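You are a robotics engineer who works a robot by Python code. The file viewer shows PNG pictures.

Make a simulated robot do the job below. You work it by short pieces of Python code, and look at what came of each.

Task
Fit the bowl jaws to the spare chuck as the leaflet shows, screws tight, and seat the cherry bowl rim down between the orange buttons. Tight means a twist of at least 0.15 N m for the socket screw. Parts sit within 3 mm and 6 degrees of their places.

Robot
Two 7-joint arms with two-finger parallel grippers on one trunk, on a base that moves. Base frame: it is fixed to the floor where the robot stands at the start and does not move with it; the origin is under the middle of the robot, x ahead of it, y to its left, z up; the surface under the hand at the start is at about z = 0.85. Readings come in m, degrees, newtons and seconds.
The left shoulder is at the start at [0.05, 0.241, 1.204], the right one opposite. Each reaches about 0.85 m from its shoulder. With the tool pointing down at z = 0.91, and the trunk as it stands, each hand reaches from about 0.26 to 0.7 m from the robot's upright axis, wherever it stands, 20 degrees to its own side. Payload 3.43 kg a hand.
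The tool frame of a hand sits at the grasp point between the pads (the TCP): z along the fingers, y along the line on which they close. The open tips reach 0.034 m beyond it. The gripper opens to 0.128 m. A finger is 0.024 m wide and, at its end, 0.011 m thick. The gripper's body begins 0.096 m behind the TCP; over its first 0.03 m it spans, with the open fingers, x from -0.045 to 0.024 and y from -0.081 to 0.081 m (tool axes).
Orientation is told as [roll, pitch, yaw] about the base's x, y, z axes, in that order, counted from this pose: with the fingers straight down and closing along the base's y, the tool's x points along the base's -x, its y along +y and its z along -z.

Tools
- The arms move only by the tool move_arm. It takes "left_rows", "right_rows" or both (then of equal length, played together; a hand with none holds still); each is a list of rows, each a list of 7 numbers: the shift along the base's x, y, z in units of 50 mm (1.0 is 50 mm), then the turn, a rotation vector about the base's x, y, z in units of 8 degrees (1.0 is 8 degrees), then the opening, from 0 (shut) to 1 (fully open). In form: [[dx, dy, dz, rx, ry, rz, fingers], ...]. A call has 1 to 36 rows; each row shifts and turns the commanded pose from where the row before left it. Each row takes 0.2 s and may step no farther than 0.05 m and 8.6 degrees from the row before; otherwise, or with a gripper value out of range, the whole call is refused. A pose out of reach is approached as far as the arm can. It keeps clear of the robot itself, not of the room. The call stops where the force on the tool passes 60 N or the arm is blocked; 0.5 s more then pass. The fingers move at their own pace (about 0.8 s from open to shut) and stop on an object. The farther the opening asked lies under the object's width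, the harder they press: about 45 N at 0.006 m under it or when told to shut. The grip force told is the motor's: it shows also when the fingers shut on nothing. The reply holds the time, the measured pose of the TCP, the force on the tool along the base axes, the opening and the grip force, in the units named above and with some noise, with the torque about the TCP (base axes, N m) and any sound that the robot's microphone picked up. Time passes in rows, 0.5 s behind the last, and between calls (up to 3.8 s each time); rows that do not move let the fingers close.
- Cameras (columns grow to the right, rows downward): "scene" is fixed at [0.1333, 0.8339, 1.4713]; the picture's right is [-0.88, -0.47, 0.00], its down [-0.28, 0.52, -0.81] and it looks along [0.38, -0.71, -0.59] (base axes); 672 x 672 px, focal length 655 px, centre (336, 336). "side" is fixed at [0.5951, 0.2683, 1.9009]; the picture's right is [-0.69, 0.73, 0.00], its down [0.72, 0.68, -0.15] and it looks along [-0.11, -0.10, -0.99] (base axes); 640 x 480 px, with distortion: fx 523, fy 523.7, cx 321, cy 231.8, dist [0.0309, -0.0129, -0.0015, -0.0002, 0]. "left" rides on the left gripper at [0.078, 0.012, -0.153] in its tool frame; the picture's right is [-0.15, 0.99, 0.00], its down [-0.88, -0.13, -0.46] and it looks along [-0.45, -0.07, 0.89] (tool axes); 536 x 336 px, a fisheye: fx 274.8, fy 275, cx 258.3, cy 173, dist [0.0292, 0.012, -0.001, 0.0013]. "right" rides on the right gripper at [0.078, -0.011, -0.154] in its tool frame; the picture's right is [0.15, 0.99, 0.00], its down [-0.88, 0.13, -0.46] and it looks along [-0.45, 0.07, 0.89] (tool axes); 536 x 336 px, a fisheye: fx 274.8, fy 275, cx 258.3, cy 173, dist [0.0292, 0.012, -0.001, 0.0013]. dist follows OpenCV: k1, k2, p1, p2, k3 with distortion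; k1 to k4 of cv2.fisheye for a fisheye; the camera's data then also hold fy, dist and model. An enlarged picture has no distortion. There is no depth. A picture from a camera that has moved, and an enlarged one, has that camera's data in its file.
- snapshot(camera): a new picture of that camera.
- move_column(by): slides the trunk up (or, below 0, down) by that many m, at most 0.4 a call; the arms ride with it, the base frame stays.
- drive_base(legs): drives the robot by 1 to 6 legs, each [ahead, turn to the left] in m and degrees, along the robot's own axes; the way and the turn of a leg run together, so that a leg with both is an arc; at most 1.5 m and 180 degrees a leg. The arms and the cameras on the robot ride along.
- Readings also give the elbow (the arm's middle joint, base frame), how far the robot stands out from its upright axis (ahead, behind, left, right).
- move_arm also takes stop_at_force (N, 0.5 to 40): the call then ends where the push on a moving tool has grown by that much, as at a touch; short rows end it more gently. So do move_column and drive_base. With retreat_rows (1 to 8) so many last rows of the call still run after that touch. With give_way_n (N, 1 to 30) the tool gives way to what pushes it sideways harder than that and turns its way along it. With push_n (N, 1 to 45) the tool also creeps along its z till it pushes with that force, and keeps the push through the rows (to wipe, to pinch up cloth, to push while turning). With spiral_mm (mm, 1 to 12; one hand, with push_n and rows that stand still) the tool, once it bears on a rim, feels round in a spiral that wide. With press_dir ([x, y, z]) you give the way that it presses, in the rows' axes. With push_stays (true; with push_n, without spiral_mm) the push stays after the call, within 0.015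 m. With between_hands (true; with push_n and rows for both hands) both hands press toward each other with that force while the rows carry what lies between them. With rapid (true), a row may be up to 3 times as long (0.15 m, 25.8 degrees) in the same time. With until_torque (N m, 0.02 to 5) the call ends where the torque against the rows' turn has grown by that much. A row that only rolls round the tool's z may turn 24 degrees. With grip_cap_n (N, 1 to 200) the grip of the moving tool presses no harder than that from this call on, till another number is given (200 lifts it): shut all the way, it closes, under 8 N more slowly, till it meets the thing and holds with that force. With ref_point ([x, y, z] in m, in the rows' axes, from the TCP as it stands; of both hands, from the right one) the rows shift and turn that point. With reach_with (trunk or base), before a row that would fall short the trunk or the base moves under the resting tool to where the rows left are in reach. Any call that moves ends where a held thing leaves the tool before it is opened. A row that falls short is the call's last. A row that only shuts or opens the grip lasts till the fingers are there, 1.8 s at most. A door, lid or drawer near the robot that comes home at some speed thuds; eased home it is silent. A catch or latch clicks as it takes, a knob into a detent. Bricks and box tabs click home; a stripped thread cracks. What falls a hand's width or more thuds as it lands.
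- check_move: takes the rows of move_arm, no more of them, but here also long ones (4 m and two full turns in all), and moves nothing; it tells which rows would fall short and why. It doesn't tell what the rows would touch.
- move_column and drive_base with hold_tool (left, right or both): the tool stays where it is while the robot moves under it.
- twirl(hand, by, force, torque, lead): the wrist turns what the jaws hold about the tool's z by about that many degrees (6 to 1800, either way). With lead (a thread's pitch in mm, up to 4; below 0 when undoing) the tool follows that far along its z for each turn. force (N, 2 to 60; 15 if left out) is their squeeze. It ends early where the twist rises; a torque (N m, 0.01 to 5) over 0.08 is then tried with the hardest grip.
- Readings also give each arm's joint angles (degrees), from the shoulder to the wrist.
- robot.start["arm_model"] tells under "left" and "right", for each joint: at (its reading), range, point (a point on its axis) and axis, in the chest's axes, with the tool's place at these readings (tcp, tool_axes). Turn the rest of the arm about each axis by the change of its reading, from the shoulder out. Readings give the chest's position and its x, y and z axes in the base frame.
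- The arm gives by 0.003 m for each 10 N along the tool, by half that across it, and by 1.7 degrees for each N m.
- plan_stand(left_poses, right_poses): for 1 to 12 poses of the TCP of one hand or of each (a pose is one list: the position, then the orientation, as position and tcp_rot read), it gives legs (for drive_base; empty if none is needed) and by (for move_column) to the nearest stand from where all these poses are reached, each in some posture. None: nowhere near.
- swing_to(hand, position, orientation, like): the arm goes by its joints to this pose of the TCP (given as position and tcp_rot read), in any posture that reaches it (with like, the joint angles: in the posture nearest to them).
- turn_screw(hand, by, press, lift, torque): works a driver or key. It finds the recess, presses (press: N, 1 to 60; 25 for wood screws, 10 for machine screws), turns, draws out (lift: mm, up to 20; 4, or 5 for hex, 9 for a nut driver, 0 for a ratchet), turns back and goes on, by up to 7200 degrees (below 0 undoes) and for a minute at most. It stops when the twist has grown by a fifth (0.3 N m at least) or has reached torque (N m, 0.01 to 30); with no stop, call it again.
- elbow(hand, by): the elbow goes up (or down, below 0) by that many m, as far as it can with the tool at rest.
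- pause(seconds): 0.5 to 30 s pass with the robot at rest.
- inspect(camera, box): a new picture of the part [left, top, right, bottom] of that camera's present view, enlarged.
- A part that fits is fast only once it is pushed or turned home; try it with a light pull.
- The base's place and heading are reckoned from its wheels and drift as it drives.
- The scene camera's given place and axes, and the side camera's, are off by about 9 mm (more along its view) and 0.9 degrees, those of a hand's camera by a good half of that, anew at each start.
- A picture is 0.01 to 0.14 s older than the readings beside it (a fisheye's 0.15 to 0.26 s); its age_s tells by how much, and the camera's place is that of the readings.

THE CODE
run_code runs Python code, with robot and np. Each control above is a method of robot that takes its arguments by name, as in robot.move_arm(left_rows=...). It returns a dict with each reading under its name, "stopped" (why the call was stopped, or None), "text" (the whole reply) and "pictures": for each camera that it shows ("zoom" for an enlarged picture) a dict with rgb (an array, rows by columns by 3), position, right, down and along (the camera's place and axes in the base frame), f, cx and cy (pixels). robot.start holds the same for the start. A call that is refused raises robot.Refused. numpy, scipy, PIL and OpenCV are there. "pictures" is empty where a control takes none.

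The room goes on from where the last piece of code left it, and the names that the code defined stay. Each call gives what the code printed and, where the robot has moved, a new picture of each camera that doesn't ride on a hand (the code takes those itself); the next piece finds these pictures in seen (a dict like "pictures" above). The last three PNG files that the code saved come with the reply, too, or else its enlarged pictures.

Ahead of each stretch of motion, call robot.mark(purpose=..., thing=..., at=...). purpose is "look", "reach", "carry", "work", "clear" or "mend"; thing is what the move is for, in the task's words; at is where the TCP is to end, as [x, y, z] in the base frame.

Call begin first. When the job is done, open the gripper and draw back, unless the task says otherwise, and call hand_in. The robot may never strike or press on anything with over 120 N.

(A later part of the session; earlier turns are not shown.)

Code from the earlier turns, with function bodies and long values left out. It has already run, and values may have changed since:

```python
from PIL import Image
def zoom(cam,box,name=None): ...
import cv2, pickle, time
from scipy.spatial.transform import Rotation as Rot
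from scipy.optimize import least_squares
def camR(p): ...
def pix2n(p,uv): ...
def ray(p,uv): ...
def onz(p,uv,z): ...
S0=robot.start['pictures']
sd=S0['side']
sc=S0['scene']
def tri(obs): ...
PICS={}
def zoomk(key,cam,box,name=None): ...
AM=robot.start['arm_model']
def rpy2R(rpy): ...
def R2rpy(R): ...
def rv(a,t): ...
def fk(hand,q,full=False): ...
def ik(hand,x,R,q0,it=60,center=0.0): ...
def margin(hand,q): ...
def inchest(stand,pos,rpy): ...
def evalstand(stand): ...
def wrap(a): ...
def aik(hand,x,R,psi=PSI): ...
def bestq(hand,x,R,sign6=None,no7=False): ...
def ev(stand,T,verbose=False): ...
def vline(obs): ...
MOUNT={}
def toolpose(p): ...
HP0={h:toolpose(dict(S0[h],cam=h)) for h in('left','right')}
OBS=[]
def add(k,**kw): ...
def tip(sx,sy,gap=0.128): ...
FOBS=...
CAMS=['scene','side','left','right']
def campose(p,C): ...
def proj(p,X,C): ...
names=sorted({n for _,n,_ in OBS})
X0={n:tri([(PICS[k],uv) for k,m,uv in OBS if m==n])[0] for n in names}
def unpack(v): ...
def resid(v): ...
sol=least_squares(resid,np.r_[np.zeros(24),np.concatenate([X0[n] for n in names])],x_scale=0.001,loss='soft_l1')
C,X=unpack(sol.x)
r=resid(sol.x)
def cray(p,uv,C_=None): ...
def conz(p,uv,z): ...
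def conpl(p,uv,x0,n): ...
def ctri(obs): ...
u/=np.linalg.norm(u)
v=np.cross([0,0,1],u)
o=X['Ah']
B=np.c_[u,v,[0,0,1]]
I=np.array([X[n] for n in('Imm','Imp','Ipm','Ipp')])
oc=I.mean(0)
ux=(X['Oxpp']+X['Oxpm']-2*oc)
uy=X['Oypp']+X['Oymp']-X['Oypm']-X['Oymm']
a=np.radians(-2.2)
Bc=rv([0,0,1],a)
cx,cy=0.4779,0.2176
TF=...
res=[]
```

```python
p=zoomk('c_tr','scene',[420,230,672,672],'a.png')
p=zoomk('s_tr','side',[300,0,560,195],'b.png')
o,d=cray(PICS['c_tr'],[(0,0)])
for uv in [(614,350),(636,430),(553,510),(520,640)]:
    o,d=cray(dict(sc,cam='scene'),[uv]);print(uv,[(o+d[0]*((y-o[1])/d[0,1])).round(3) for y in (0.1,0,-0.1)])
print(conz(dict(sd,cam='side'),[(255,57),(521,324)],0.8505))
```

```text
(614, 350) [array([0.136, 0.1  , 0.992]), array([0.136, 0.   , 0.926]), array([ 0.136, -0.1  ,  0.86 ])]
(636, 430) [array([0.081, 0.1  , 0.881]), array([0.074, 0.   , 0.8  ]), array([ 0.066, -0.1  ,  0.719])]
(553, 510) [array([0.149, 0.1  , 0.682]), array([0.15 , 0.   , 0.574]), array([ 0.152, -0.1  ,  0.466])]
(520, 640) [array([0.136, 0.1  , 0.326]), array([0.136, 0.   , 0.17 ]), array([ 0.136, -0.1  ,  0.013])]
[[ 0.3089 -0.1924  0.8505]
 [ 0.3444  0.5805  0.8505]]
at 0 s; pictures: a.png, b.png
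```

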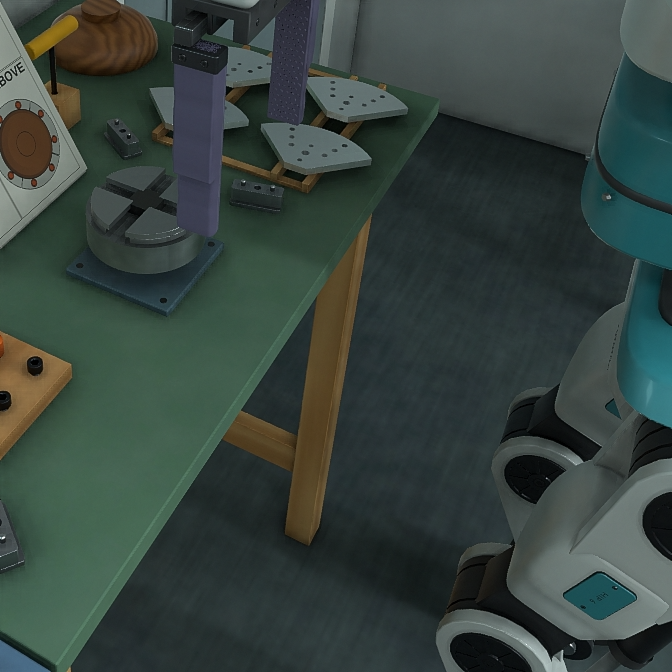

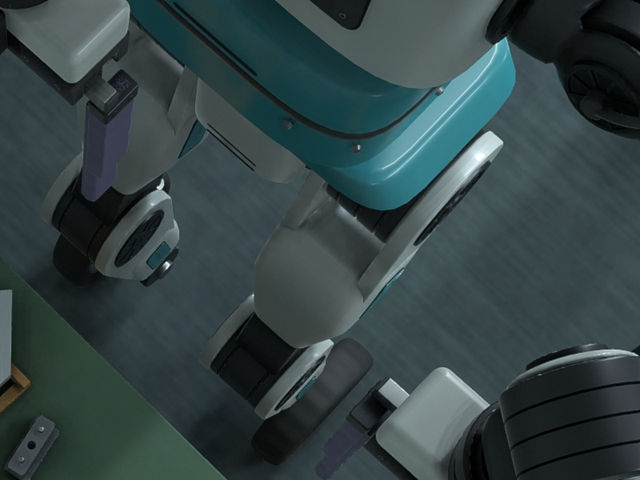

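```python
LOG=[]
def brief(r,hands=('left','right')):
    LOG.append(r)
    print('t',r.get('t'),'stopped:',r.get('stopped'))
    for h in hands:
        if h+'_position' in r: print(' ',h,r[h+'_position'],r[h+'_tcp_rot'],'F',r[h+'_ft_force'],'T',r[h+'_torque'],'gap',r[h+'_finger_gap'],'grip',r[h+'_grasp_force'],'q',r[h+'_joint angles'])
    std=set(robot.start.keys())
    ex={k:v for k,v in r.items() if k not in std}
    if ex:print('  extra',ex)
robot.mark(purpose='reach',thing='jaw slides',at=[0.44,0.10,1.128])
r=robot.drive_base(legs=[[0.075,38],[0.075,-24]])
print(r['text']);LOG.append(r);print(r['pictures'].keys())
```

```text
t: 3.9
left_position: [0.3837, 0.4659, 1.1246]
left_tcp_rot: [0.0, -0.1, 13.3]
left_ft_force: [0.5, 0.3, 0.3]
left_torque: [0.01, -0.03, 0.03]
left_finger_gap: 0.128
left_grasp_force: 0.0
left_joint angles: [-5.1, 120.0, 21.4, 119.9, 123.2, -87.3, 36.2]
left_elbow: [0.0999, 0.5662, 1.3625]
right_position: [0.4387, 0.0916, 1.1284]
right_tcp_rot: [0.0, 0.0, 13.4]
right_ft_force: [0.6, -0.5, 1.1]
right_torque: [0.0, 0.0, 0.0]
right_finger_gap: 0.128
right_grasp_force: 0.1
right_joint angles: [98.3, 16.3, -66.1, 114.3, -70.9, 110.0, -76.9]
right_elbow: [0.5451, -0.166, 1.2578]
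trunk travel left (down, up): [-0.375, 0.026]
robot x, y, heading: [0.1381, 0.055, 13.3]
stands out: [0.409, 0.28, 0.58, 0.372]
chest position: [0.1353, 0.0565, 1.2037]
chest axes: [[0.9733, 0.2296, 0.0002], [-0.2296, 0.9733, 0.0], [-0.0002, 0.0, 1.0]]
dict_keys([])
at 4 s; pictures: scene, side
```

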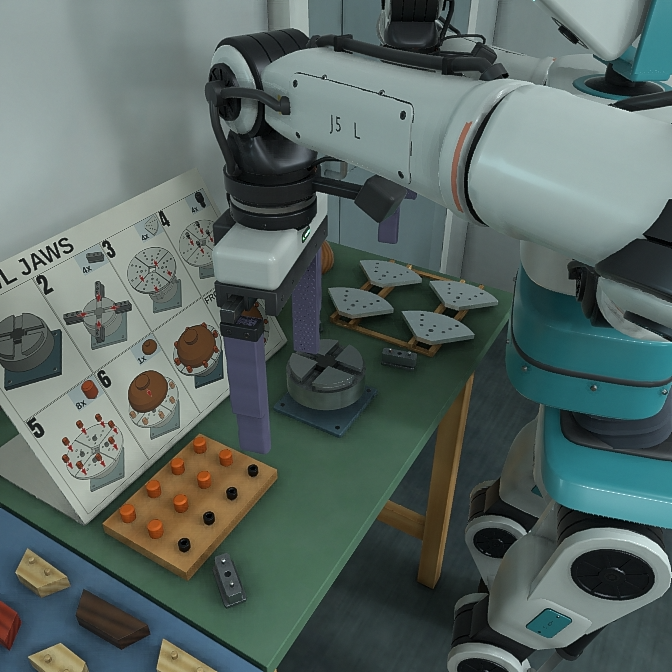

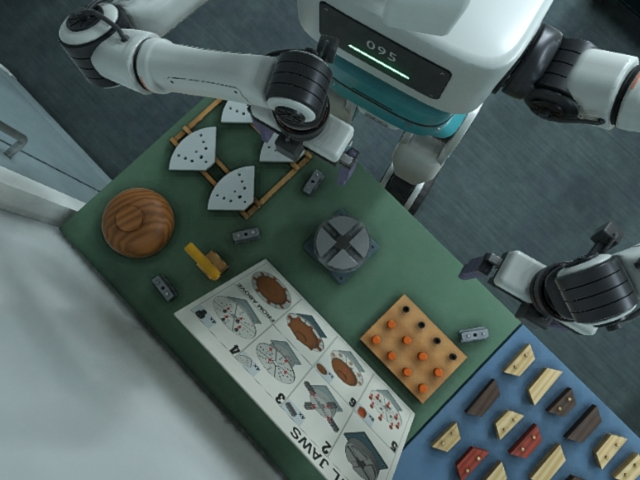

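```python
EPOCH=1
EP={0:np.zeros(3),1:np.zeros(3)}   # reckoned frame -> world: dx,dy,dyaw about PIV
PIV=np.array([0.478,0.218,0.])
def e2w(e,x,R=None):
    Rz=rv([0,0,1],EP[e][2]);y=(np.asarray(x)-PIV)@Rz.T+PIV+np.r_[EP[e][:2],0]
    return y if R is None else (y,Rz@R)
def w2e(x,e=None):
    e=EPOCH if e is None else e
    Rz=rv([0,0,1],EP[e][2]);return (np.asarray(x)-PIV-np.r_[EP[e][:2],0])@Rz+PIV
def campose(p,C_=None):
    d=(C_ or C)[p['cam']]
    if '_R' not in p:p['_R']=camR(p)
    R=p['_R'];o=np.array(p['position'])+R@d[:3];R=R@Rot.from_rotvec(d[3:]).as_matrix()
    if p['cam'] in('left','right'):
        o,R=e2w(p['epoch'],o,R)
        o=o+PN.get(p.get('shot'),0)
    return o,R
PN={}
SHOT=[0]
def zoomk(key,cam,box,name=None):
    r=robot.inspect(camera=cam,box=[int(round(b)) for b in box])
    p=dict(r['pictures']['zoom']); p['cam']=cam;p['epoch']=EPOCH;p['shot']=(cam,len(LOG))
    PICS[key]=p
    if name: Image.fromarray(p['rgb']).save(name)
    return p
def snap(cam,name=None):
    p=dict(robot.snapshot(camera=cam)['pictures'][cam]);p['cam']=cam;p['epoch']=EPOCH;p['shot']=(cam,len(LOG))
    if name: Image.fromarray(p['rgb']).save(name)
    return p
def projany(p,X):
    o,R=campose(p);Y=(np.atleast_2d(X)-o)@R;m=p.get('model')
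    K=np.array([[p['f'],0,p['cx']],[0,p.get('fy',p['f']),p['cy']],[0,0,1.]])
    if m=='fisheye':return cv2.fisheye.projectPoints(Y[:,None,:].copy(),np.zeros(3),np.zeros(3),K,np.array(p['dist'],float))[0][:,0]
    return cv2.projectPoints(Y,np.zeros(3),np.zeros(3),K,np.array(p.get('dist',[0,0,0,0,0]),float))[0][:,0]
def look(key,cam,Xw,rad,name=None):
    s=snap(cam);Xw=np.asarray(Xw,float);o,R=campose(s)
    uv=projany(s,[Xw+rad*(np.cos(a)*R[:,0]+np.sin(a)*R[:,1]) for a in np.arange(8)*np.pi/4])
    c=(uv.min(0)+uv.max(0))/2;hh=max((uv.max(0)-uv.min(0)).max()/2,20);H,Wd=s['rgb'].shape[:2]
    hh=min(hh,H/2-1);hw=hh*(4/3 if cam=='side' else 1)
    c=np.clip(c,[hw,hh],[Wd-hw,H-hh])
    return zoomk(key,cam,[c[0]-hw,c[1]-hh,c[0]+hw,c[1]+hh],name)
for h in('left','right'):
    s=snap(h,h[0]+'.png');x,R=toolpose(s);print(h,x,R2rpy(R),x-LOG[-1][h+'_position'])
```

```text
left [0.3836 0.4668 1.1247] [ 0.0227  0.0167 13.1396] [-0.0001  0.0009  0.0001]
right [0.4389 0.0913 1.1271] [-0.1387  0.0337 13.1443] [ 0.0002 -0.0003 -0.0013]
at 4 s; pictures: l.png, r.png
```

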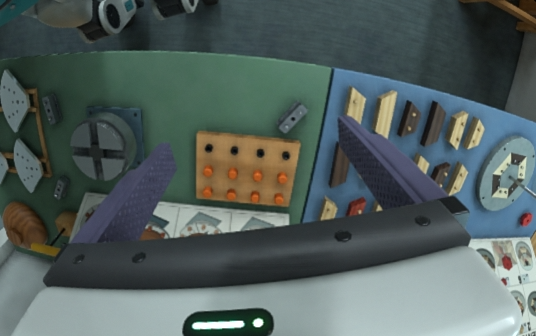

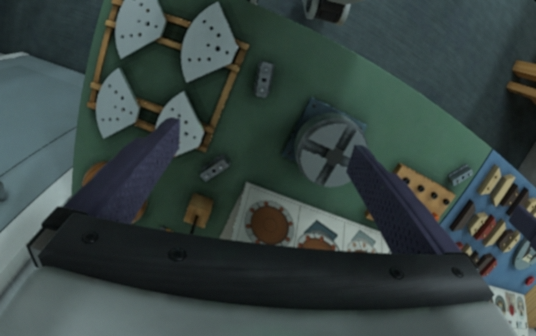

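```python
from scipy.ndimage import map_coordinates, gaussian_filter
from scipy.sparse import lil_matrix
def seg(a,b,n=None,trim=.12):
    a=np.array(a,float);b=np.array(b,float);L=np.linalg.norm(b-a);n=n or max(2,int(L/3))
    t=np.linspace(trim,1-trim,n)[:,None];return a+(b-a)*t,np.tile((b-a)/L,(n,1))
def arc(c,r,a0=0,a1=360,n=12):
    a=np.radians(a0+(a1-a0)*(np.arange(n)+.5)/n)
    return np.array(c,float)+r*np.c_[np.cos(a),np.sin(a),0*a],np.c_[-np.sin(a),np.cos(a),0*a]
def mk(L): return np.vstack([l[0] for l in L])*1e-3,np.vstack([l[1] for l in L])
def rotm(l,deg): R=rv([0,0,1],np.radians(deg));return l[0]@R.T,l[1]@R.T
MOD={}
q=[seg((8.6,8.6,0),(48.7,8.6,0),10),arc((0,0,0),49.45,13,77,12),seg((8.6,48.7,0),(8.6,8.6,0),10)]
MOD['chuck']=mk([rotm(l,a) for a in(0,90,180,270) for l in q])
q=[seg((22.6,8,0),(-22.6,8,0),12,.05),seg((26,-6,0),(26,6,0),6)]
MOD['slide']=mk([rotm(l,a) for a in(0,180) for l in q]+[arc((0,0,0),3.4,n=14)])
BH=[(r_*np.cos(np.radians(a))-40,r_*np.sin(np.radians(a)),0) for a in(-22.5,22.5) for r_ in(50,65,80)]
MOD['plate']=mk([arc((0,0,0),3.6),arc((15,0,0),2.4,n=8),arc((-15,0,0),2.4,n=8)]+[arc(b,2.8,n=8) for b in BH]+[arc((-40,0,0),92,-42,42,20),seg((25.5,64.3,0),(-26,12.7,0),14),seg((-26,-12.7,0),(25.5,-64.3,0),14),seg((-26,12.7,0),(-26,-12.7,0),5)])
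MOD['screw']=mk([arc((0,0,0),6.4,n=20)])
OBJ={}   # name -> [model, pose(x,y,z,yaw)]
def setobj(n,m,x,yaw):OBJ[n]=[m,np.r_[x,np.radians(yaw)]]
setobj('chuck','chuck',oc,-2.2)
for n in'ABC':
    d=X[n+'p2']-X[n+'p1'];setobj('sl'+n,'slide',X[n+'h'],np.degrees(np.arctan(d[1]/d[0])))
setobj('slD','slide',[0.7798,0.0208,0.8704],81.6)
setobj('pl2','plate',X['P2s'],-92.3)
def objw(n,P=None,T=None):
    m,v=OBJ[n];R=rv([0,0,1],v[3])
    if P is None:P,T=MOD[m]
    return P@R.T+v[:3],(None if T is None else T@R.T)
def grad(p):
    if '_g' not in p:
        im=np.sqrt(p['rgb'].astype(np.float32)+4)*16
        p['_g']=(np.stack([gaussian_filter(im[...,c],1.0,order=(0,1)) for c in range(3)],-1),np.stack([gaussian_filter(im[...,c],1.0,order=(1,0)) for c in range(3)],-1))
        f=gaussian_filter(p['rgb'].astype(np.float32),(1.5,1.5,0))
        purple=((f[...,2]>1.22*f[...,1]+2)&(f[...,0]>0.93*f[...,1])&(f[...,2]>35)).astype(np.uint8)
        purple=cv2.morphologyEx(purple,cv2.MORPH_OPEN,np.ones((7,7),np.uint8))
        p['_m']=cv2.dilate(purple,np.ones((9,9),np.uint8))
    return p['_g']
def gsamp(p,uv,nr):
    gx,gy=grad(p);co=[uv[...,1],uv[...,0]]
    g=sum((map_coordinates(gx[...,c],co,order=1)*nr[...,0]+map_coordinates(gy[...,c],co,order=1)*nr[...,1])**2 for c in range(3))
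    return np.sqrt(g/3)
def edges(p,Pw,Tw,coarse=0,w=3,thr=1.2,shift=(0,0)):
    uv,_=proj(p,Pw,None);t=proj(p,Pw+Tw*1e-4,None)[0]-uv;t/=np.linalg.norm(t,axis=1)[:,None];nr=np.c_[-t[:,1],t[:,0]]
    uv=uv+shift;grad(p);H,Wd=p['rgb'].shape[:2];sh=np.array(shift,float)
    if coarse:
        g=np.arange(-coarse,coarse+1,1.0 if coarse<16 else 1.5);D=np.stack(np.meshgrid(g,g),-1).reshape(-1,2)
        sc_=np.sqrt(np.minimum(gsamp(p,uv[None]+D[:,None],nr[None]),8)).sum(1);d=D[sc_.argmax()];uv=uv+d;sh=sh+d
    s=np.arange(-w,w+.01,.25);g=gsamp(p,uv[:,None]+s[None,:,None]*nr[:,None],nr[:,None])
    i=(g*np.exp(-.5*(s/(1.2*w))**2)).argmax(1);gi=g[np.arange(len(g)),i]
    m=uv+s[i][:,None]*nr;mi=np.clip(np.round(m).astype(int),0,[Wd-1,H-1])
    ok=(gi>thr)&(i>0)&(i<len(s)-1)&(m>3).all(1)&(m[:,0]<Wd-4)&(m[:,1]<H-4)&(p['_m'][mi[:,1],mi[:,0]]==0)
    return m,nr,ok,sh
EO={}
def meas(key,n,coarse=0,w=3,sel=None,shift=(0,0),thr=1.2):
    p=PICS[key];Pw,Tw=objw(n);m,nr,ok,sh=edges(p,Pw,Tw,coarse,w,thr,shift)
    if sel is not None: ok&=sel(MOD[OBJ[n][0]][0]*1e3,m)
    EO[key,n]=(MOD[OBJ[n][0]][0][ok],m[ok],nr[ok]);return int(ok.sum()),len(ok),sh
def show(key,name,objs=None,extra=None,scale=1.5,gamma=.7):
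    p=PICS[key];im=(255*(p['rgb']/255.)**gamma).astype(np.uint8);im=cv2.resize(im,None,fx=scale,fy=scale,interpolation=cv2.INTER_CUBIC)
    def dot(u,c,r=1.2):
        if np.abs(u).max()<5000:cv2.circle(im,tuple(int(v) for v in ((u+.5)*scale-.5)*16),int(r*16),c,-1,cv2.LINE_AA,4)
    for n in (objs if objs is not None else [n for k,n in EO if k==key]):
        for u in proj(p,objw(n)[0],None)[0]:dot(u,(255,0,0))
        if (key,n) in EO:
            for u in EO[key,n][1]:dot(u,(0,255,0),.8)
    if extra is not None:
        for u in proj(p,extra,None)[0]:dot(u,(255,255,0),1.5)
    Image.fromarray(im).save(name)
def proj(p,X,C_=None):
    o,R=campose(p,C_);Y=(np.atleast_2d(X)-o)@R
    return np.c_[p['f']*Y[:,0]/Y[:,2]+p['cx']-.5*PIXOFF,p.get('fy',p['f'])*Y[:,1]/Y[:,2]+p['cy']-.5*PIXOFF],Y[:,2]
PIXOFF=0
for k,p in PICS.items():p.setdefault('shot',(p['cam'],0))
look('r1_ch','right',oc,.065);look('r1_B','right',X['Bh'],.04);look('r1_C','right',X['Ch'],.045);look('r1_p2','right',X['P2s']+[0,-.013,0],.07)
look('l1_ch','left',oc,.06);look('l1_A','left',X['Ah'],.04)
print(meas('r1_ch','chuck',20),meas('r1_B','slB',30),meas('r1_C','slC',30),meas('r1_p2','pl2',20),meas('l1_ch','chuck',20),meas('l1_A','slA',30))
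show('r1_ch','a.png');show('r1_B','b.png');show('l1_A','c.png')
```

```text
(117, 128, array([5.5, 4. ])) (50, 50, array([10.5,  6. ])) (50, 50, array([12. ,  4.5])) (117, 129, array([8.5, 5.5])) (128, 128, array([13., -5.])) (50, 50, array([ 24. , -10.5]))
at 4 s; pictures: a.png, b.png, c.png
```

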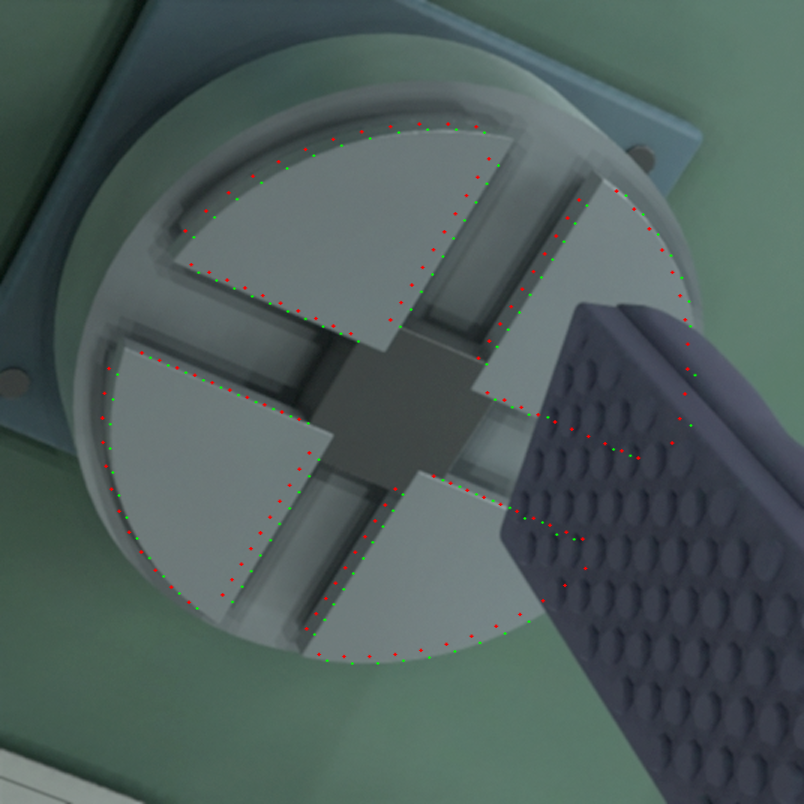

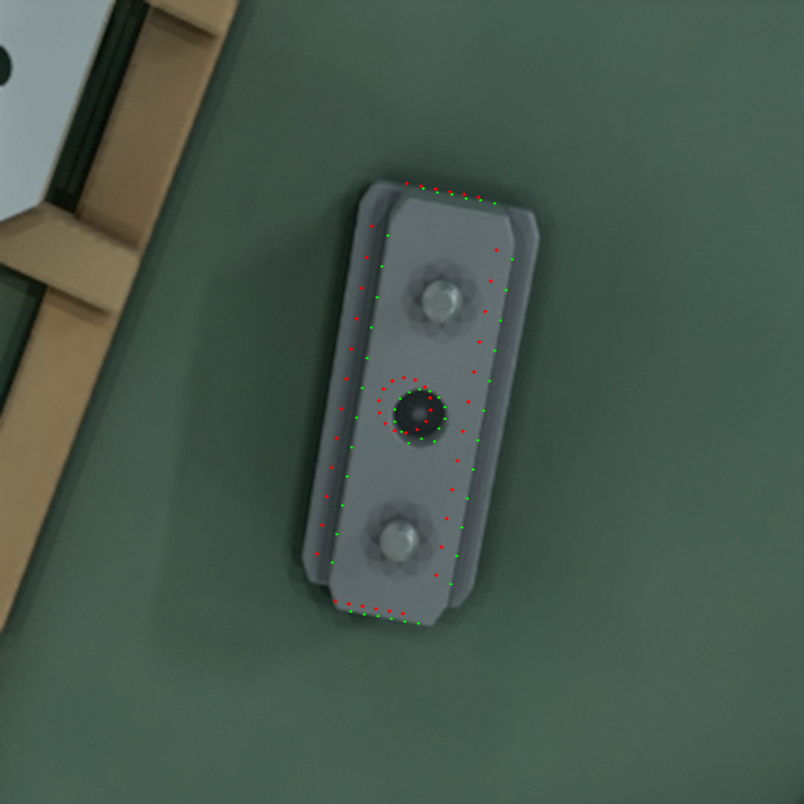

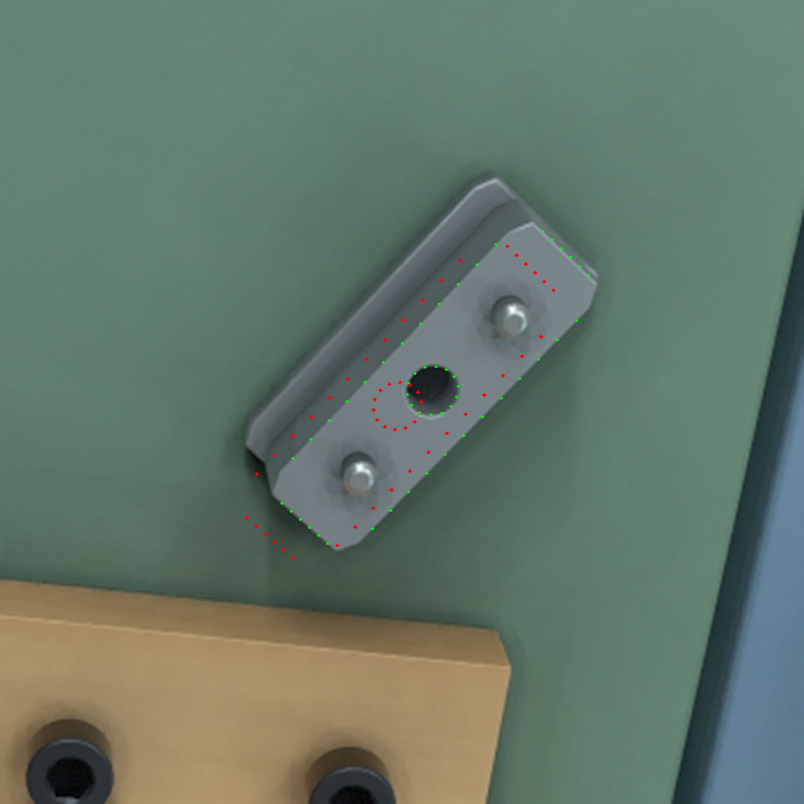

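```python
PN={}; SC={m:np.zeros(1) for m in MOD}; POBS=[]; PT={}
def small(w):
    t=np.linalg.norm(w)
    return np.eye(3) if t<1e-12 else rv(w,t)
def handpose(p):
    # true tool pose in the world for this shot
    if '_tp' not in p:p['_tp']=toolpose(p)
    x,R=p['_tp'];n=PN.get(p['shot'])
    if n is not None:x=x+n[:3];R=small(n[3:])@R
    return e2w(p['epoch'],x,R)
def camintool(h):
    t,Rm=MOUNT[h];d=C[h];return t+Rm@d[:3],Rm@small(d[3:])
def campose(p,C_=None):
    if p['cam'] in('left','right'):
        x,R=handpose(p);t,Rm=camintool(p['cam']);return x+R@t,R@Rm
    if '_R' not in p:p['_R']=camR(p)
    d=C[p['cam']];R=p['_R'];return np.array(p['position'])+R@d[:3],R@small(d[3:])
def objw(n,P=None,T=None):
    m,v=OBJ[n][:2];R=rv([0,0,1],v[3])
    if P is None:P,T=MOD[m]
    return (P*(1+SC[m][0]))@R.T+v[:3],(None if T is None else T@R.T)
def fmask(p):
    grad(p)
    if p['cam'] in('left','right') and not p.get('_fm'):
        p['_fm']=1;g=p.get('gap',.128);x,R=handpose(p);m=np.zeros_like(p['_m'])
        boxes=[[(a*.0135,s*(g/2+b),z) for a in(-1,1) for b,z in((-.001,.035),(.012,.035),(-.001,-.09),(.018,-.09))] for s in(-1,1)]+[[(a,b,z) for a in(-.03,.0255) for b in(-.066,.066) for z in(-.0955,-.11)]]
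        for bx in boxes:
            uv=proj(p,np.array(bx)@R.T+x)[0];cv2.fillConvexPoly(m,cv2.convexHull(np.clip(uv,-2e4,2e4).astype(np.int32)),1)
        p['_m']=m
_meas0=meas
def meas(key,n,*a,**k):
    fmask(PICS[key]);return _meas0(key,n,*a,**k)
for k,p in PICS.items():p.setdefault('gap',.128)
C={c:np.array(C[c]) for c in C}
for n in X:
    if n[0]=='S' or n[:2] in('B1','B2'):PT[n]=X[n].copy()
POBS=[o for o in OBS if o[1] in PT]
ZG={'slide_table':np.array([0.8704])}; ZLINK={'slA':'slide_table','slB':'slide_table','slC':'slide_table','slD':'slide_table'}
EXTRA=[]; SHOTPRIOR={}
def BA(it=4,verbose=True,only=None):
    blocks=[]
    def dep(p):
        d=[C[p['cam']]]
        if p['cam'] in('left','right'):
            PN.setdefault(p['shot'],np.zeros(6));d.append(PN[p['shot']])
            if p['epoch']:d.append(EP[p['epoch']])
        return d
    for (k,n),(P,m,nr) in EO.items():
        if len(P)<4:continue
        p=PICS[k];sg=0.6*np.sqrt(max(len(P),20)/20)
        blocks.append(((k,n),lambda p=p,n=n,P=P,m=m,nr=nr,sg=sg:((proj(p,objw(n,P)[0])[0]-m)*nr).sum(1)/sg,dep(p)+[OBJ[n][1],SC[OBJ[n][0]]],0.8/sg))
    for k,n,uv in POBS:
        p=PICS[k];blocks.append(((k,n),lambda p=p,n=n,uv=uv:(proj(p,PT[n])[0][0]-uv)/1.2,dep(p)+[PT[n]],2))
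    for k,h,t,uv in FOBS:
        p=PICS[k];ph=p if p['cam']==h else PICS[h[0]+'_f']
        def f(p=p,ph=ph,t=t,uv=uv):
            x,R=handpose(ph);q,z=proj(p,x+R@t);return (q[0]-uv)*z[0]/p['f']/0.0007
        blocks.append(((k,'fing'),f,dep(p)+dep(ph),2))
    for c in CAMS:
        s=1 if c in('scene','side') else .7
        blocks.append((c,lambda c=c,s=s:C[c]/(s*np.r_[.005,.005,.008,[np.radians(.55)]*3]),[C[c]],None))
    for s_,v in PN.items():
        mu,sg=SHOTPRIOR.get(s_,(0,np.r_[[.0007]*3,[np.radians(.12)]*3]))
        blocks.append((s_,lambda v=v,mu=mu,sg=sg:(v-mu)/sg,[v],None))
    for e,v in EP.items():
        if e:blocks.append((e,lambda v=v:v/np.array([.01,.01,.02]),[v],None))
    for m,v in SC.items():blocks.append((m,lambda v=v:v/.004,[v],None))
    for n,g in ZLINK.items():blocks.append((n,lambda n=n,g=g:(OBJ[n][1][2:3]-ZG[g])/.0001,[OBJ[n][1],ZG[g]],None))
    blocks+=EXTRA
    idx={};arrs=[];N=0
    for b in blocks:
        for a in b[2]:
            if id(a) not in idx:idx[id(a)]=N;arrs.append(a);N+=len(a)
    for _ in range(it):
        H=np.eye(N)*1e2;g=np.zeros(N);st={}
        for nm,f,ds,rob in blocks:
            ds=list({id(a):a for a in ds}.values())
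            r=f();J=[];I=[]
            for a in ds:
                for j in range(len(a)):
                    a[j]+=1e-6;J.append((f()-r)*1e6);a[j]-=1e-6;I.append(idx[id(a)]+j)
            J=np.array(J);w=1/(1+(r/rob)**2) if rob and _>0 else (1/np.sqrt(1+(r/rob)**2) if rob else np.ones(len(r)))
            H[np.ix_(I,I)]+=(J*w)@J.T;g[I]+=(J*w)@r
            if rob and nm in EO:st[nm]=np.median(np.abs(r))*.8/rob
        d=-np.linalg.solve(H,g)
        for a in arrs:a+=d[idx[id(a)]:idx[id(a)]+len(a)]
    cov=np.linalg.inv(H);BA.sd=lambda a:np.sqrt(np.diag(cov))[idx[id(a)]:idx[id(a)]+len(a)]
    if verbose:
        for c in CAMS:print(c,C[c][:3]*1e3,np.degrees(C[c][3:]),'sd',BA.sd(C[c])[:3]*1e3)
        print('EP',{e:(v*[1e3,1e3,57.3]).round(2) for e,v in EP.items()},'SC',{m:round(v[0],4) for m,v in SC.items()})
        print('bad',{k:round(v,2) for k,v in st.items() if v>.6})
    return st
def pobj(*ns):
    for n in ns or OBJ:print(n,(OBJ[n][1][:3]*1e3).round(2),round(np.degrees(OBJ[n][1][3]),2))
L0=[('s_ch','chuck'),('c_ch','chuck'),('l_ch','chuck'),('s_pl2','pl2'),('r_pl','pl2'),('c_lf','slB'),('r_pl','slB'),('s_CD','slC'),('c_C','slC'),('s_CD','slD'),('c_sA','slA'),('s_sA','slA')]
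for k,n in L0:print(k,n,meas(k,n,4))
L1=[('r1_ch','chuck',20),('r1_B','slB',30),('r1_C','slC',30),('r1_p2','pl2',20),('l1_ch','chuck',20),('l1_A','slA',30)]
for a in L1:meas(*a)
BA(5)
for k,n in list(EO):meas(k,n,0,2.5)
BA(4);pobj();print({k:(v*[1e3,1e3,1e3,57.3,57.3,57.3]).round(2) for k,v in PN.items()})
show('r1_p2','a.png');show('s_ch','b.png');show('c_sA','c.png')
```

```text
s_ch chuck (127, 128, array([0., 0.]))
c_ch chuck (104, 128, array([-2.,  0.]))
l_ch chuck (115, 128, array([0., 0.]))
s_pl2 pl2 (125, 129, array([ 0., -2.]))
r_pl pl2 (129, 129, array([0., 1.]))
c_lf slB (49, 50, array([0., 1.]))
r_pl slB (50, 50, array([0., 1.]))
s_CD slC (50, 50, array([-1.,  0.]))
c_C slC (50, 50, array([0., 1.]))
s_CD slD (50, 50, array([0., 0.]))
c_sA slA (50, 50, array([0., 1.]))
s_sA slA (50, 50, array([-1.,  0.]))
scene [-1.8108 -4.6258 -4.857 ] [ 0.3592  0.0162 -0.6242] sd [1.6216 0.9134 1.3971]
side [-3.43   -3.015  -2.5443] [-0.4217  0.3171 -0.3372] sd [1.6594 1.7332 1.3625]
left [ 2.7309  5.0442 -3.0992] [-0.3031  0.1514  0.4257] sd [0.6169 0.6483 0.5883]
right [-5.5864  2.7438  6.3973] [-0.2346 -0.0457 -0.1261] sd [0.6537 0.5951 0.6719]
EP {0: array([0., 0., 0.]), 1: array([ 0.45, -2.99, -0.2 ])} SC {'chuck': np.float64(0.0056), 'slide': np.float64(-0.0006), 'plate': np.float64(-0.0004), 'screw': np.float64(0.0)}
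bad {('r1_ch', 'chuck'): np.float64(0.68), ('l1_ch', 'chuck'): np.float64(0.72), ('s_ch', 'chuck'): np.float64(0.63), ('c_ch', 'chuck'): np.float64(0.74), ('l_ch', 'chuck'): np.float64(0.75)}
scene [-1.8599 -4.0292 -4.0628] [ 0.4035  0.0271 -0.6197] sd [1.6191 0.8925 1.3732]
side [-2.3743 -2.1144 -2.6099] [-0.3576  0.2616 -0.3277] sd [1.6398 1.6969 1.3602]
left [ 2.8976  5.0252 -2.9907] [-0.3114  0.1067  0.4223] sd [0.6141 0.6446 0.5873]
right [-5.6218  2.8296  5.9917] [-0.2186 -0.0435 -0.0913] sd [0.656  0.5953 0.6704]
EP {0: array([0., 0., 0.]), 1: array([ 0.38, -3.05, -0.19])} SC {'chuck': np.float64(0.0058), 'slide': np.float64(-0.0017), 'plate': np.float64(-0.001), 'screw': np.float64(0.0)}
bad {('r1_ch', 'chuck'): np.float64(0.63), ('l1_ch', 'chuck'): np.float64(0.68), ('c_ch', 'chuck'): np.float64(0.76), ('l_ch', 'chuck'): np.float64(0.73)}
chuck [478.72 217.53 924.36] -2.03
slA [426.13 524.71 869.21] -37.44
slB [423.65  85.84 869.23] 11.48
slC [593.6   63.73 869.22] -33.72
slD [781.19  21.41 869.22] 82.72
pl2 [404.13   6.14 869.18] -92.13
{('right', 1): array([-0.31,  0.59,  0.96,  0.07, -0.01,  0.02]), ('left', 1): array([ 0.32, -0.61, -0.41, -0.07, -0.03,  0.02]), ('left', 0): array([-0.43, -0.09, -0.04,  0.08,  0.  , -0.07]), ('right', 0): array([ 0.38,  0.17, -0.61, -0.01,  0.02, -0.01])}
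at 4 s; pictures: a.png, b.png, c.png
```

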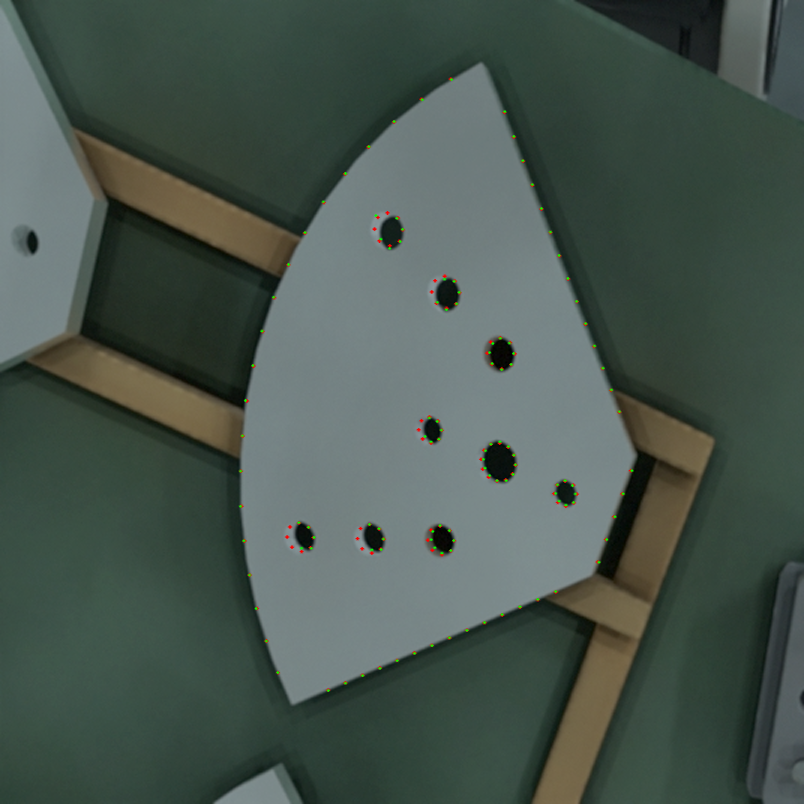

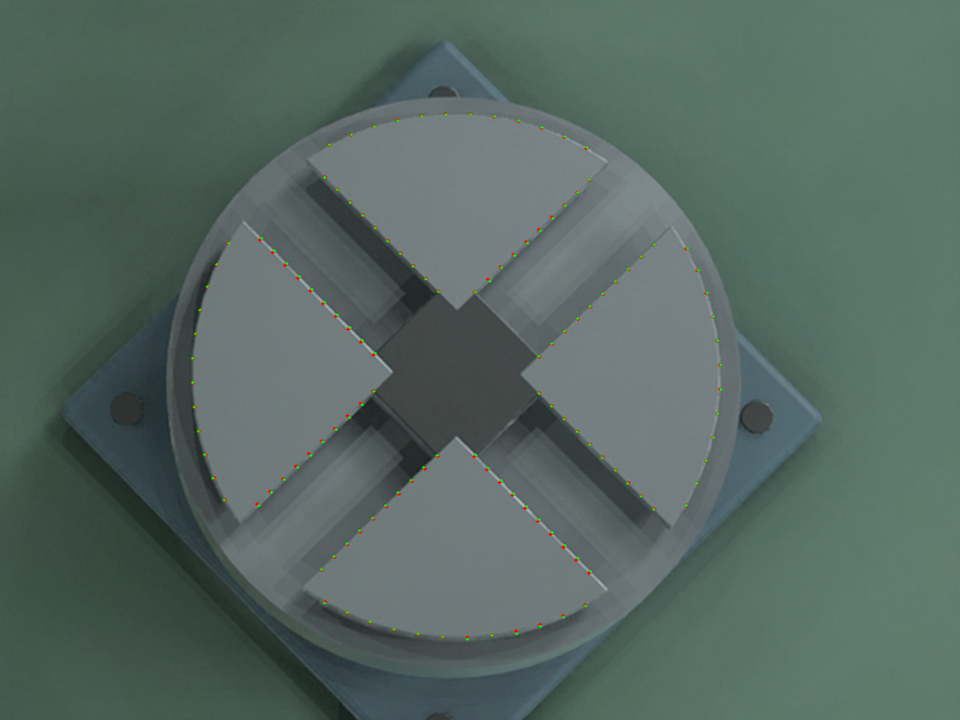

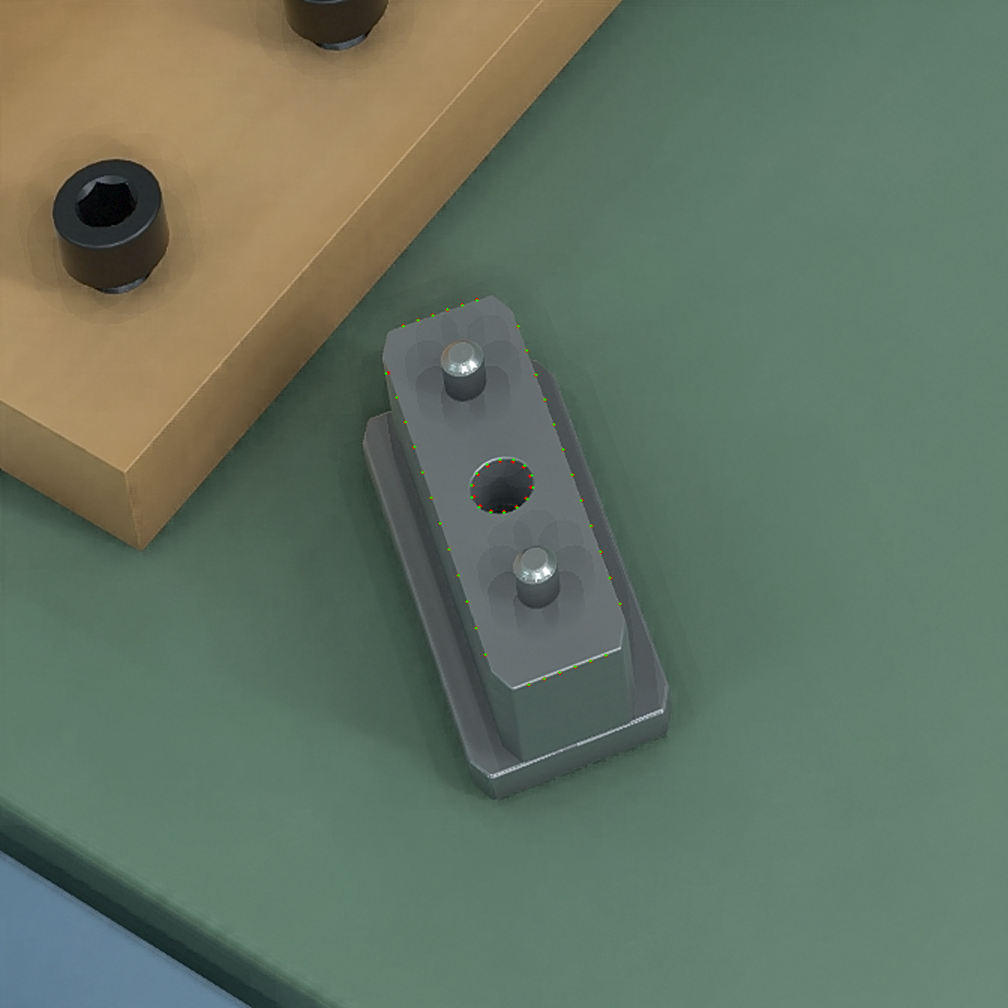

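```python
q=[seg((8.45,8.45,0),(49.1,8.45,0),10),arc((0,0,0),49.85,13,77,12),seg((8.45,49.1,0),(8.45,8.45,0),10)]
MOD['chuck']=mk([rotm(l,a) for a in(0,90,180,270) for l in q])
q=[seg((22.6,8,0),(-22.6,8,0),12,.05),seg((26,-6,0),(26,6,0),6)]
MOD['slide']=mk([rotm(l,a) for a in(0,180) for l in q]+[arc((0,0,0),3.6,n=14)])
SC['chuck'][:]=0
for k,n in list(EO):meas(k,n,0,2.5)
BA(4);pobj()
GAP={'left':.128,'right':.128};OPEN={'left':1.,'right':1.}
def t2e(x,R):
    Rz=rv([0,0,1],EP[EPOCH][2]);return w2e(x),Rz.T@R
CMD={}
def sync(h,key):
    x,R=t2e(*handpose(PICS[key]));e=R2rpy(R)
    if h in CMD:e[2]=CMD[h][5]+wrap(e[2]-CMD[h][5])
    CMD[h]=np.r_[x,e]
sync('left','l1_A');sync('right','r1_B');print(CMD)
for h in CMD:CMD[h][3:5]=0
def W(x,yaw,roll=0,pitch=0):
    return np.r_[w2e(np.array(x,float)),roll,pitch,yaw-np.degrees(EP[EPOCH][2])]
def mkrows(start,wps,opens,o0,v=.04,wv=8.,rad=.03,n=None,ramp=2.5):
    P=[np.r_[start,o0]]+[np.r_[w,o] for w,o in zip(wps,opens)];D=[P[0]]
    for i in range(1,len(P)-1):
        la=np.linalg.norm(P[i][:3]-P[i-1][:3]);lb=np.linalg.norm(P[i+1][:3]-P[i][:3])
        ri=rad[i-1] if np.ndim(rad) else rad
        a=P[i]+(P[i-1]-P[i])*min(.5,ri/max(la,1e-9));b=P[i]+(P[i+1]-P[i])*min(.5,ri/max(lb,1e-9))
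        for t in np.linspace(0,1,12):D.append((1-t)**2*a+2*t*(1-t)*P[i]+t*t*b)
    D.append(P[-1]);D=np.array(D);d=np.diff(D,axis=0)
    s=np.r_[0,np.cumsum(np.maximum(np.linalg.norm(d[:,:3],axis=1)/v,np.linalg.norm(d[:,3:6],axis=1)/wv)+1e-9)]
    m=max(1,int(np.ceil(s[-1])))
    while True:
        k=np.arange(m)+.5;wgt=np.minimum(1,np.minimum(k/ramp*1.0+.1,(m-k)/ramp+.05))
        if wgt.sum()>=s[-1] and (n is None or m>=n):break
        m+=1
    u=np.r_[0,np.cumsum(wgt)]/wgt.sum()*s[-1];Q=np.c_[tuple(np.interp(u,s,D[:,j]) for j in range(7))]
    rows=[]
    for a,b in zip(Q[:-1],Q[1:]):
        rot=Rot.from_matrix(rpy2R(b[3:6])@rpy2R(a[3:6]).T).as_rotvec(degrees=True)
        rows.append([float(x) for x in np.r_[(b[:3]-a[:3])/.05,rot/8,np.clip(b[6],0,1)]])
    return rows
def after(r):
    LOG.append(r)
    for h in GAP:
        if h+'_finger_gap' in r:GAP[h]=r[h+'_finger_gap']
def rep(r,h):
    std=set(robot.start.keys());ex={k:v for k,v in r.items() if k not in std}
    print(f"t {r.get('t')} stop={r.get('stopped')} | err mm {((np.array(r[h+'_position'])-CMD[h][:3])*1e3).round(1)} deg {wrap(np.array(r[h+'_tcp_rot'])-CMD[h][3:]).round(1)} F {r[h+'_ft_force']} T {r[h+'_torque']} gap {r[h+'_finger_gap']} grip {r[h+'_grasp_force']}\n   pos {r[h+'_position']} q {r[h+'_joint angles']} chest z {r['chest position'][2]}",ex or '')
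def resync(h,r):
    e=np.array(r[h+'_tcp_rot'],float);e[2]=CMD[h][5]+wrap(e[2]-CMD[h][5]);CMD[h][:3]=r[h+'_position']
    if np.abs(e-CMD[h][3:]).max()>1:CMD[h][3:]=e
def go(h,wps,opens=None,v=.04,wv=8.,rad=.03,tail=(),check=True,n=None,ramp=2.5,**kw):
    wps=[np.array(w,float) for w in wps]
    if opens is None:opens=OPEN[h]
    if np.ndim(opens)==0:opens=[opens]*len(wps)
    rows=mkrows(CMD[h],wps,opens,OPEN[h],v,wv,rad,n,ramp)+[[0,0,0,0,0,0,float(o)] for o in tail]
    if check:
        c=robot.check_move(**{h+'_rows':rows[:36]})
        if go.verbose:print('check:',c['text'])
        if go.bad(c):print('NOT MOVED',c['text']);raise RuntimeError('check')
    for i in range(0,len(rows),36):
        r=robot.move_arm(**{h+'_rows':rows[i:i+36]},**kw);after(r)
        if r['stopped']:break
    CMD[h]=wps[-1].copy();OPEN[h]=rows[-1][6];rep(r,h)
    if r['stopped']:resync(h,r)
    return r
go.verbose=True;go.bad=lambda c:False
_z=zoomk
def zoomk(key,cam,box,name=None):
    p=_z(key,cam,box,name);p['gap']=GAP.get(cam);return p
a=OBJ['slA'][1];ya=np.degrees(a[3]);g=np.r_[a[:2],a[2]+.0275]
wps=[W(g+[0,0,.05],ya),W(g,ya)]
rows=mkrows(CMD['left'],wps,[.28,.28],1.)
print(np.array(rows).round(2));c=robot.check_move(left_rows=rows);print(c)
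```

```text
scene [-2.0406 -3.4141 -4.2639] [ 0.4325  0.0389 -0.6408] sd [1.6112 0.866  1.3511]
side [-2.347  -0.3447 -3.6161] [-0.2553  0.2528 -0.3383] sd [1.5865 1.6122 1.3615]
left [ 2.9599  5.2925 -3.0598] [-0.2471  0.0947  0.4131] sd [0.6042 0.6285 0.5793]
right [-5.6215  3.0077  5.5151] [-0.1787 -0.0583 -0.1018] sd [0.6582 0.5875 0.6665]
EP {0: array([0., 0., 0.]), 1: array([ 0.58, -3.12, -0.18])} SC {'chuck': np.float64(0.0003), 'slide': np.float64(-0.0021), 'plate': np.float64(0.0001), 'screw': np.float64(0.0)}
bad {}
chuck [478.7  217.51 924.09] -2.01
slA [426.02 524.84 868.92] -37.43
slB [423.74  85.58 868.93] 11.52
slC [593.76  63.44 868.91] -33.69
slD [781.54  21.12 868.92] 82.81
pl2 [404.03   5.7  869.16] -92.12
{'left': array([ 0.384 ,  0.4663,  1.1243, -0.0219,  0.0378, 13.1601]), 'right': array([ 0.4385,  0.0919,  1.1281, -0.0666,  0.0241, 13.1796])}
[[ 0.04  0.05 -0.16  0.    0.   -0.28  0.97]
 [ 0.08  0.13 -0.37  0.    0.   -0.65  0.89]
 [ 0.12  0.18 -0.53  0.    0.   -0.93  0.79]
 [ 0.12  0.18 -0.53  0.    0.   -0.93  0.68]
 [ 0.12  0.18 -0.53  0.    0.   -0.93  0.57]
 [ 0.12  0.18 -0.53  0.    0.   -0.93  0.47]
 [ 0.12  0.18 -0.54  0.    0.   -0.93  0.36]
 [ 0.09  0.13 -0.71  0.    0.   -0.68  0.28]
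 [ 0.    0.01 -0.48  0.    0.   -0.03  0.28]
 [ 0.    0.   -0.19  0.    0.    0.    0.28]]
{'stopped': None, 'text': 'every row is in reach', 'every row is in reach': '', 'pictures': {}}
at 4 s; pictures: scene, side
```

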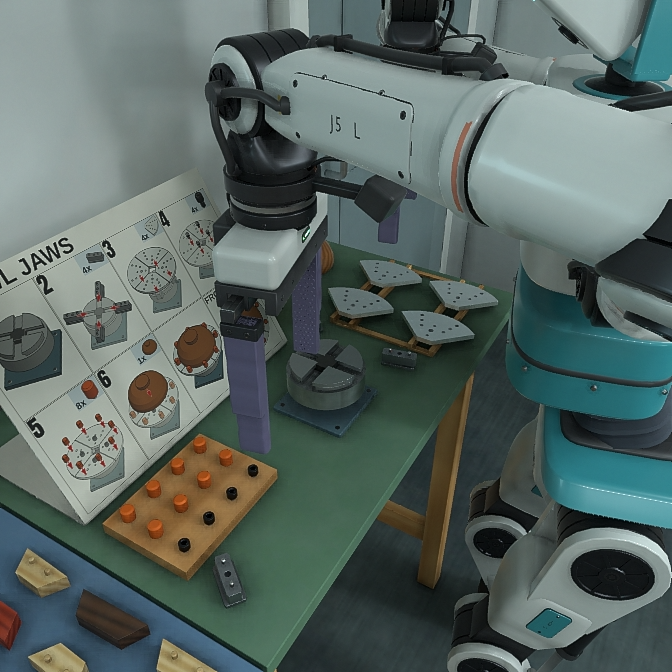

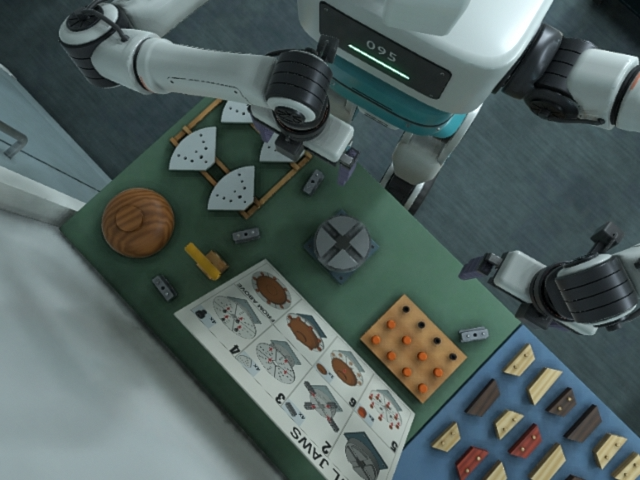

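```python
go.verbose=False;go.bad=lambda c:'every row is in reach' not in c['text']
def mark(p,t,w):robot.mark(purpose=p,thing=t,at=[float(x) for x in w[:3]])
mark('reach','jaw slide',wps[-1])
r=go('left',wps,[.28,.28],v=.035)
def relgo(h,key):
    x,R=t2e(*handpose(PICS[key]));e=R2rpy(R);print('vision hand - CMD (mm,deg)',((x-CMD[h][:3])*1e3).round(2),wrap(e-CMD[h][3:]).round(2));return x,e
look('lA2','left',OBJ['slA'][1][:3],.04)
print(meas('lA2','slA',25));BA(3,False);meas('lA2','slA',0,2.5);BA(3);pobj('slA');relgo('left','lA2');show('lA2','a.png')
look('cA2','scene',OBJ['slA'][1][:3],.055,'b.png')
```

```text
t 6.2 stop=None | err mm [-1.2  0.  -0.3] deg [-0.1 -0.2  0.2] F [0.7, -0.2, -0.5] T [-0.01, -0.03, -0.03] gap 0.0364 grip 0.1
   pos [0.4233, 0.5278, 0.8961] q [-44.9, 116.0, 19.3, 111.5, 98.6, -57.3, -17.2] chest z 1.2037 {"left joints allow a turn about the tool's z of": [150.0, -210.0]}
(50, 50, array([  2., -16.]))
scene [-1.8664 -2.9119 -5.5686] [ 0.429   0.0103 -0.6686] sd [1.5825 0.8435 1.2344]
side [-2.7961 -0.0166 -4.7412] [-0.257   0.2666 -0.3768] sd [1.5773 1.605  1.2608]
left [ 2.9308  5.6986 -3.5   ] [-0.1851  0.1293  0.3867] sd [0.5882 0.5929 0.5427]
right [-5.6538  2.9908  5.605 ] [-0.1757 -0.06   -0.1581] sd [0.6525 0.5859 0.6632]
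EP {0: array([0., 0., 0.]), 1: array([ 0.89, -3.37, -0.21])} SC {'chuck': np.float64(0.002), 'slide': np.float64(-0.0005), 'plate': np.float64(0.0015), 'screw': np.float64(0.0)}
bad {}
slA [425.97 525.53 868.02] -37.38
vision hand - CMD (mm,deg) [-1.24  0.51  1.39] [-0.07 -0.2   0.01]
at 6 s; pictures: scene, side, a.png, b.png
```

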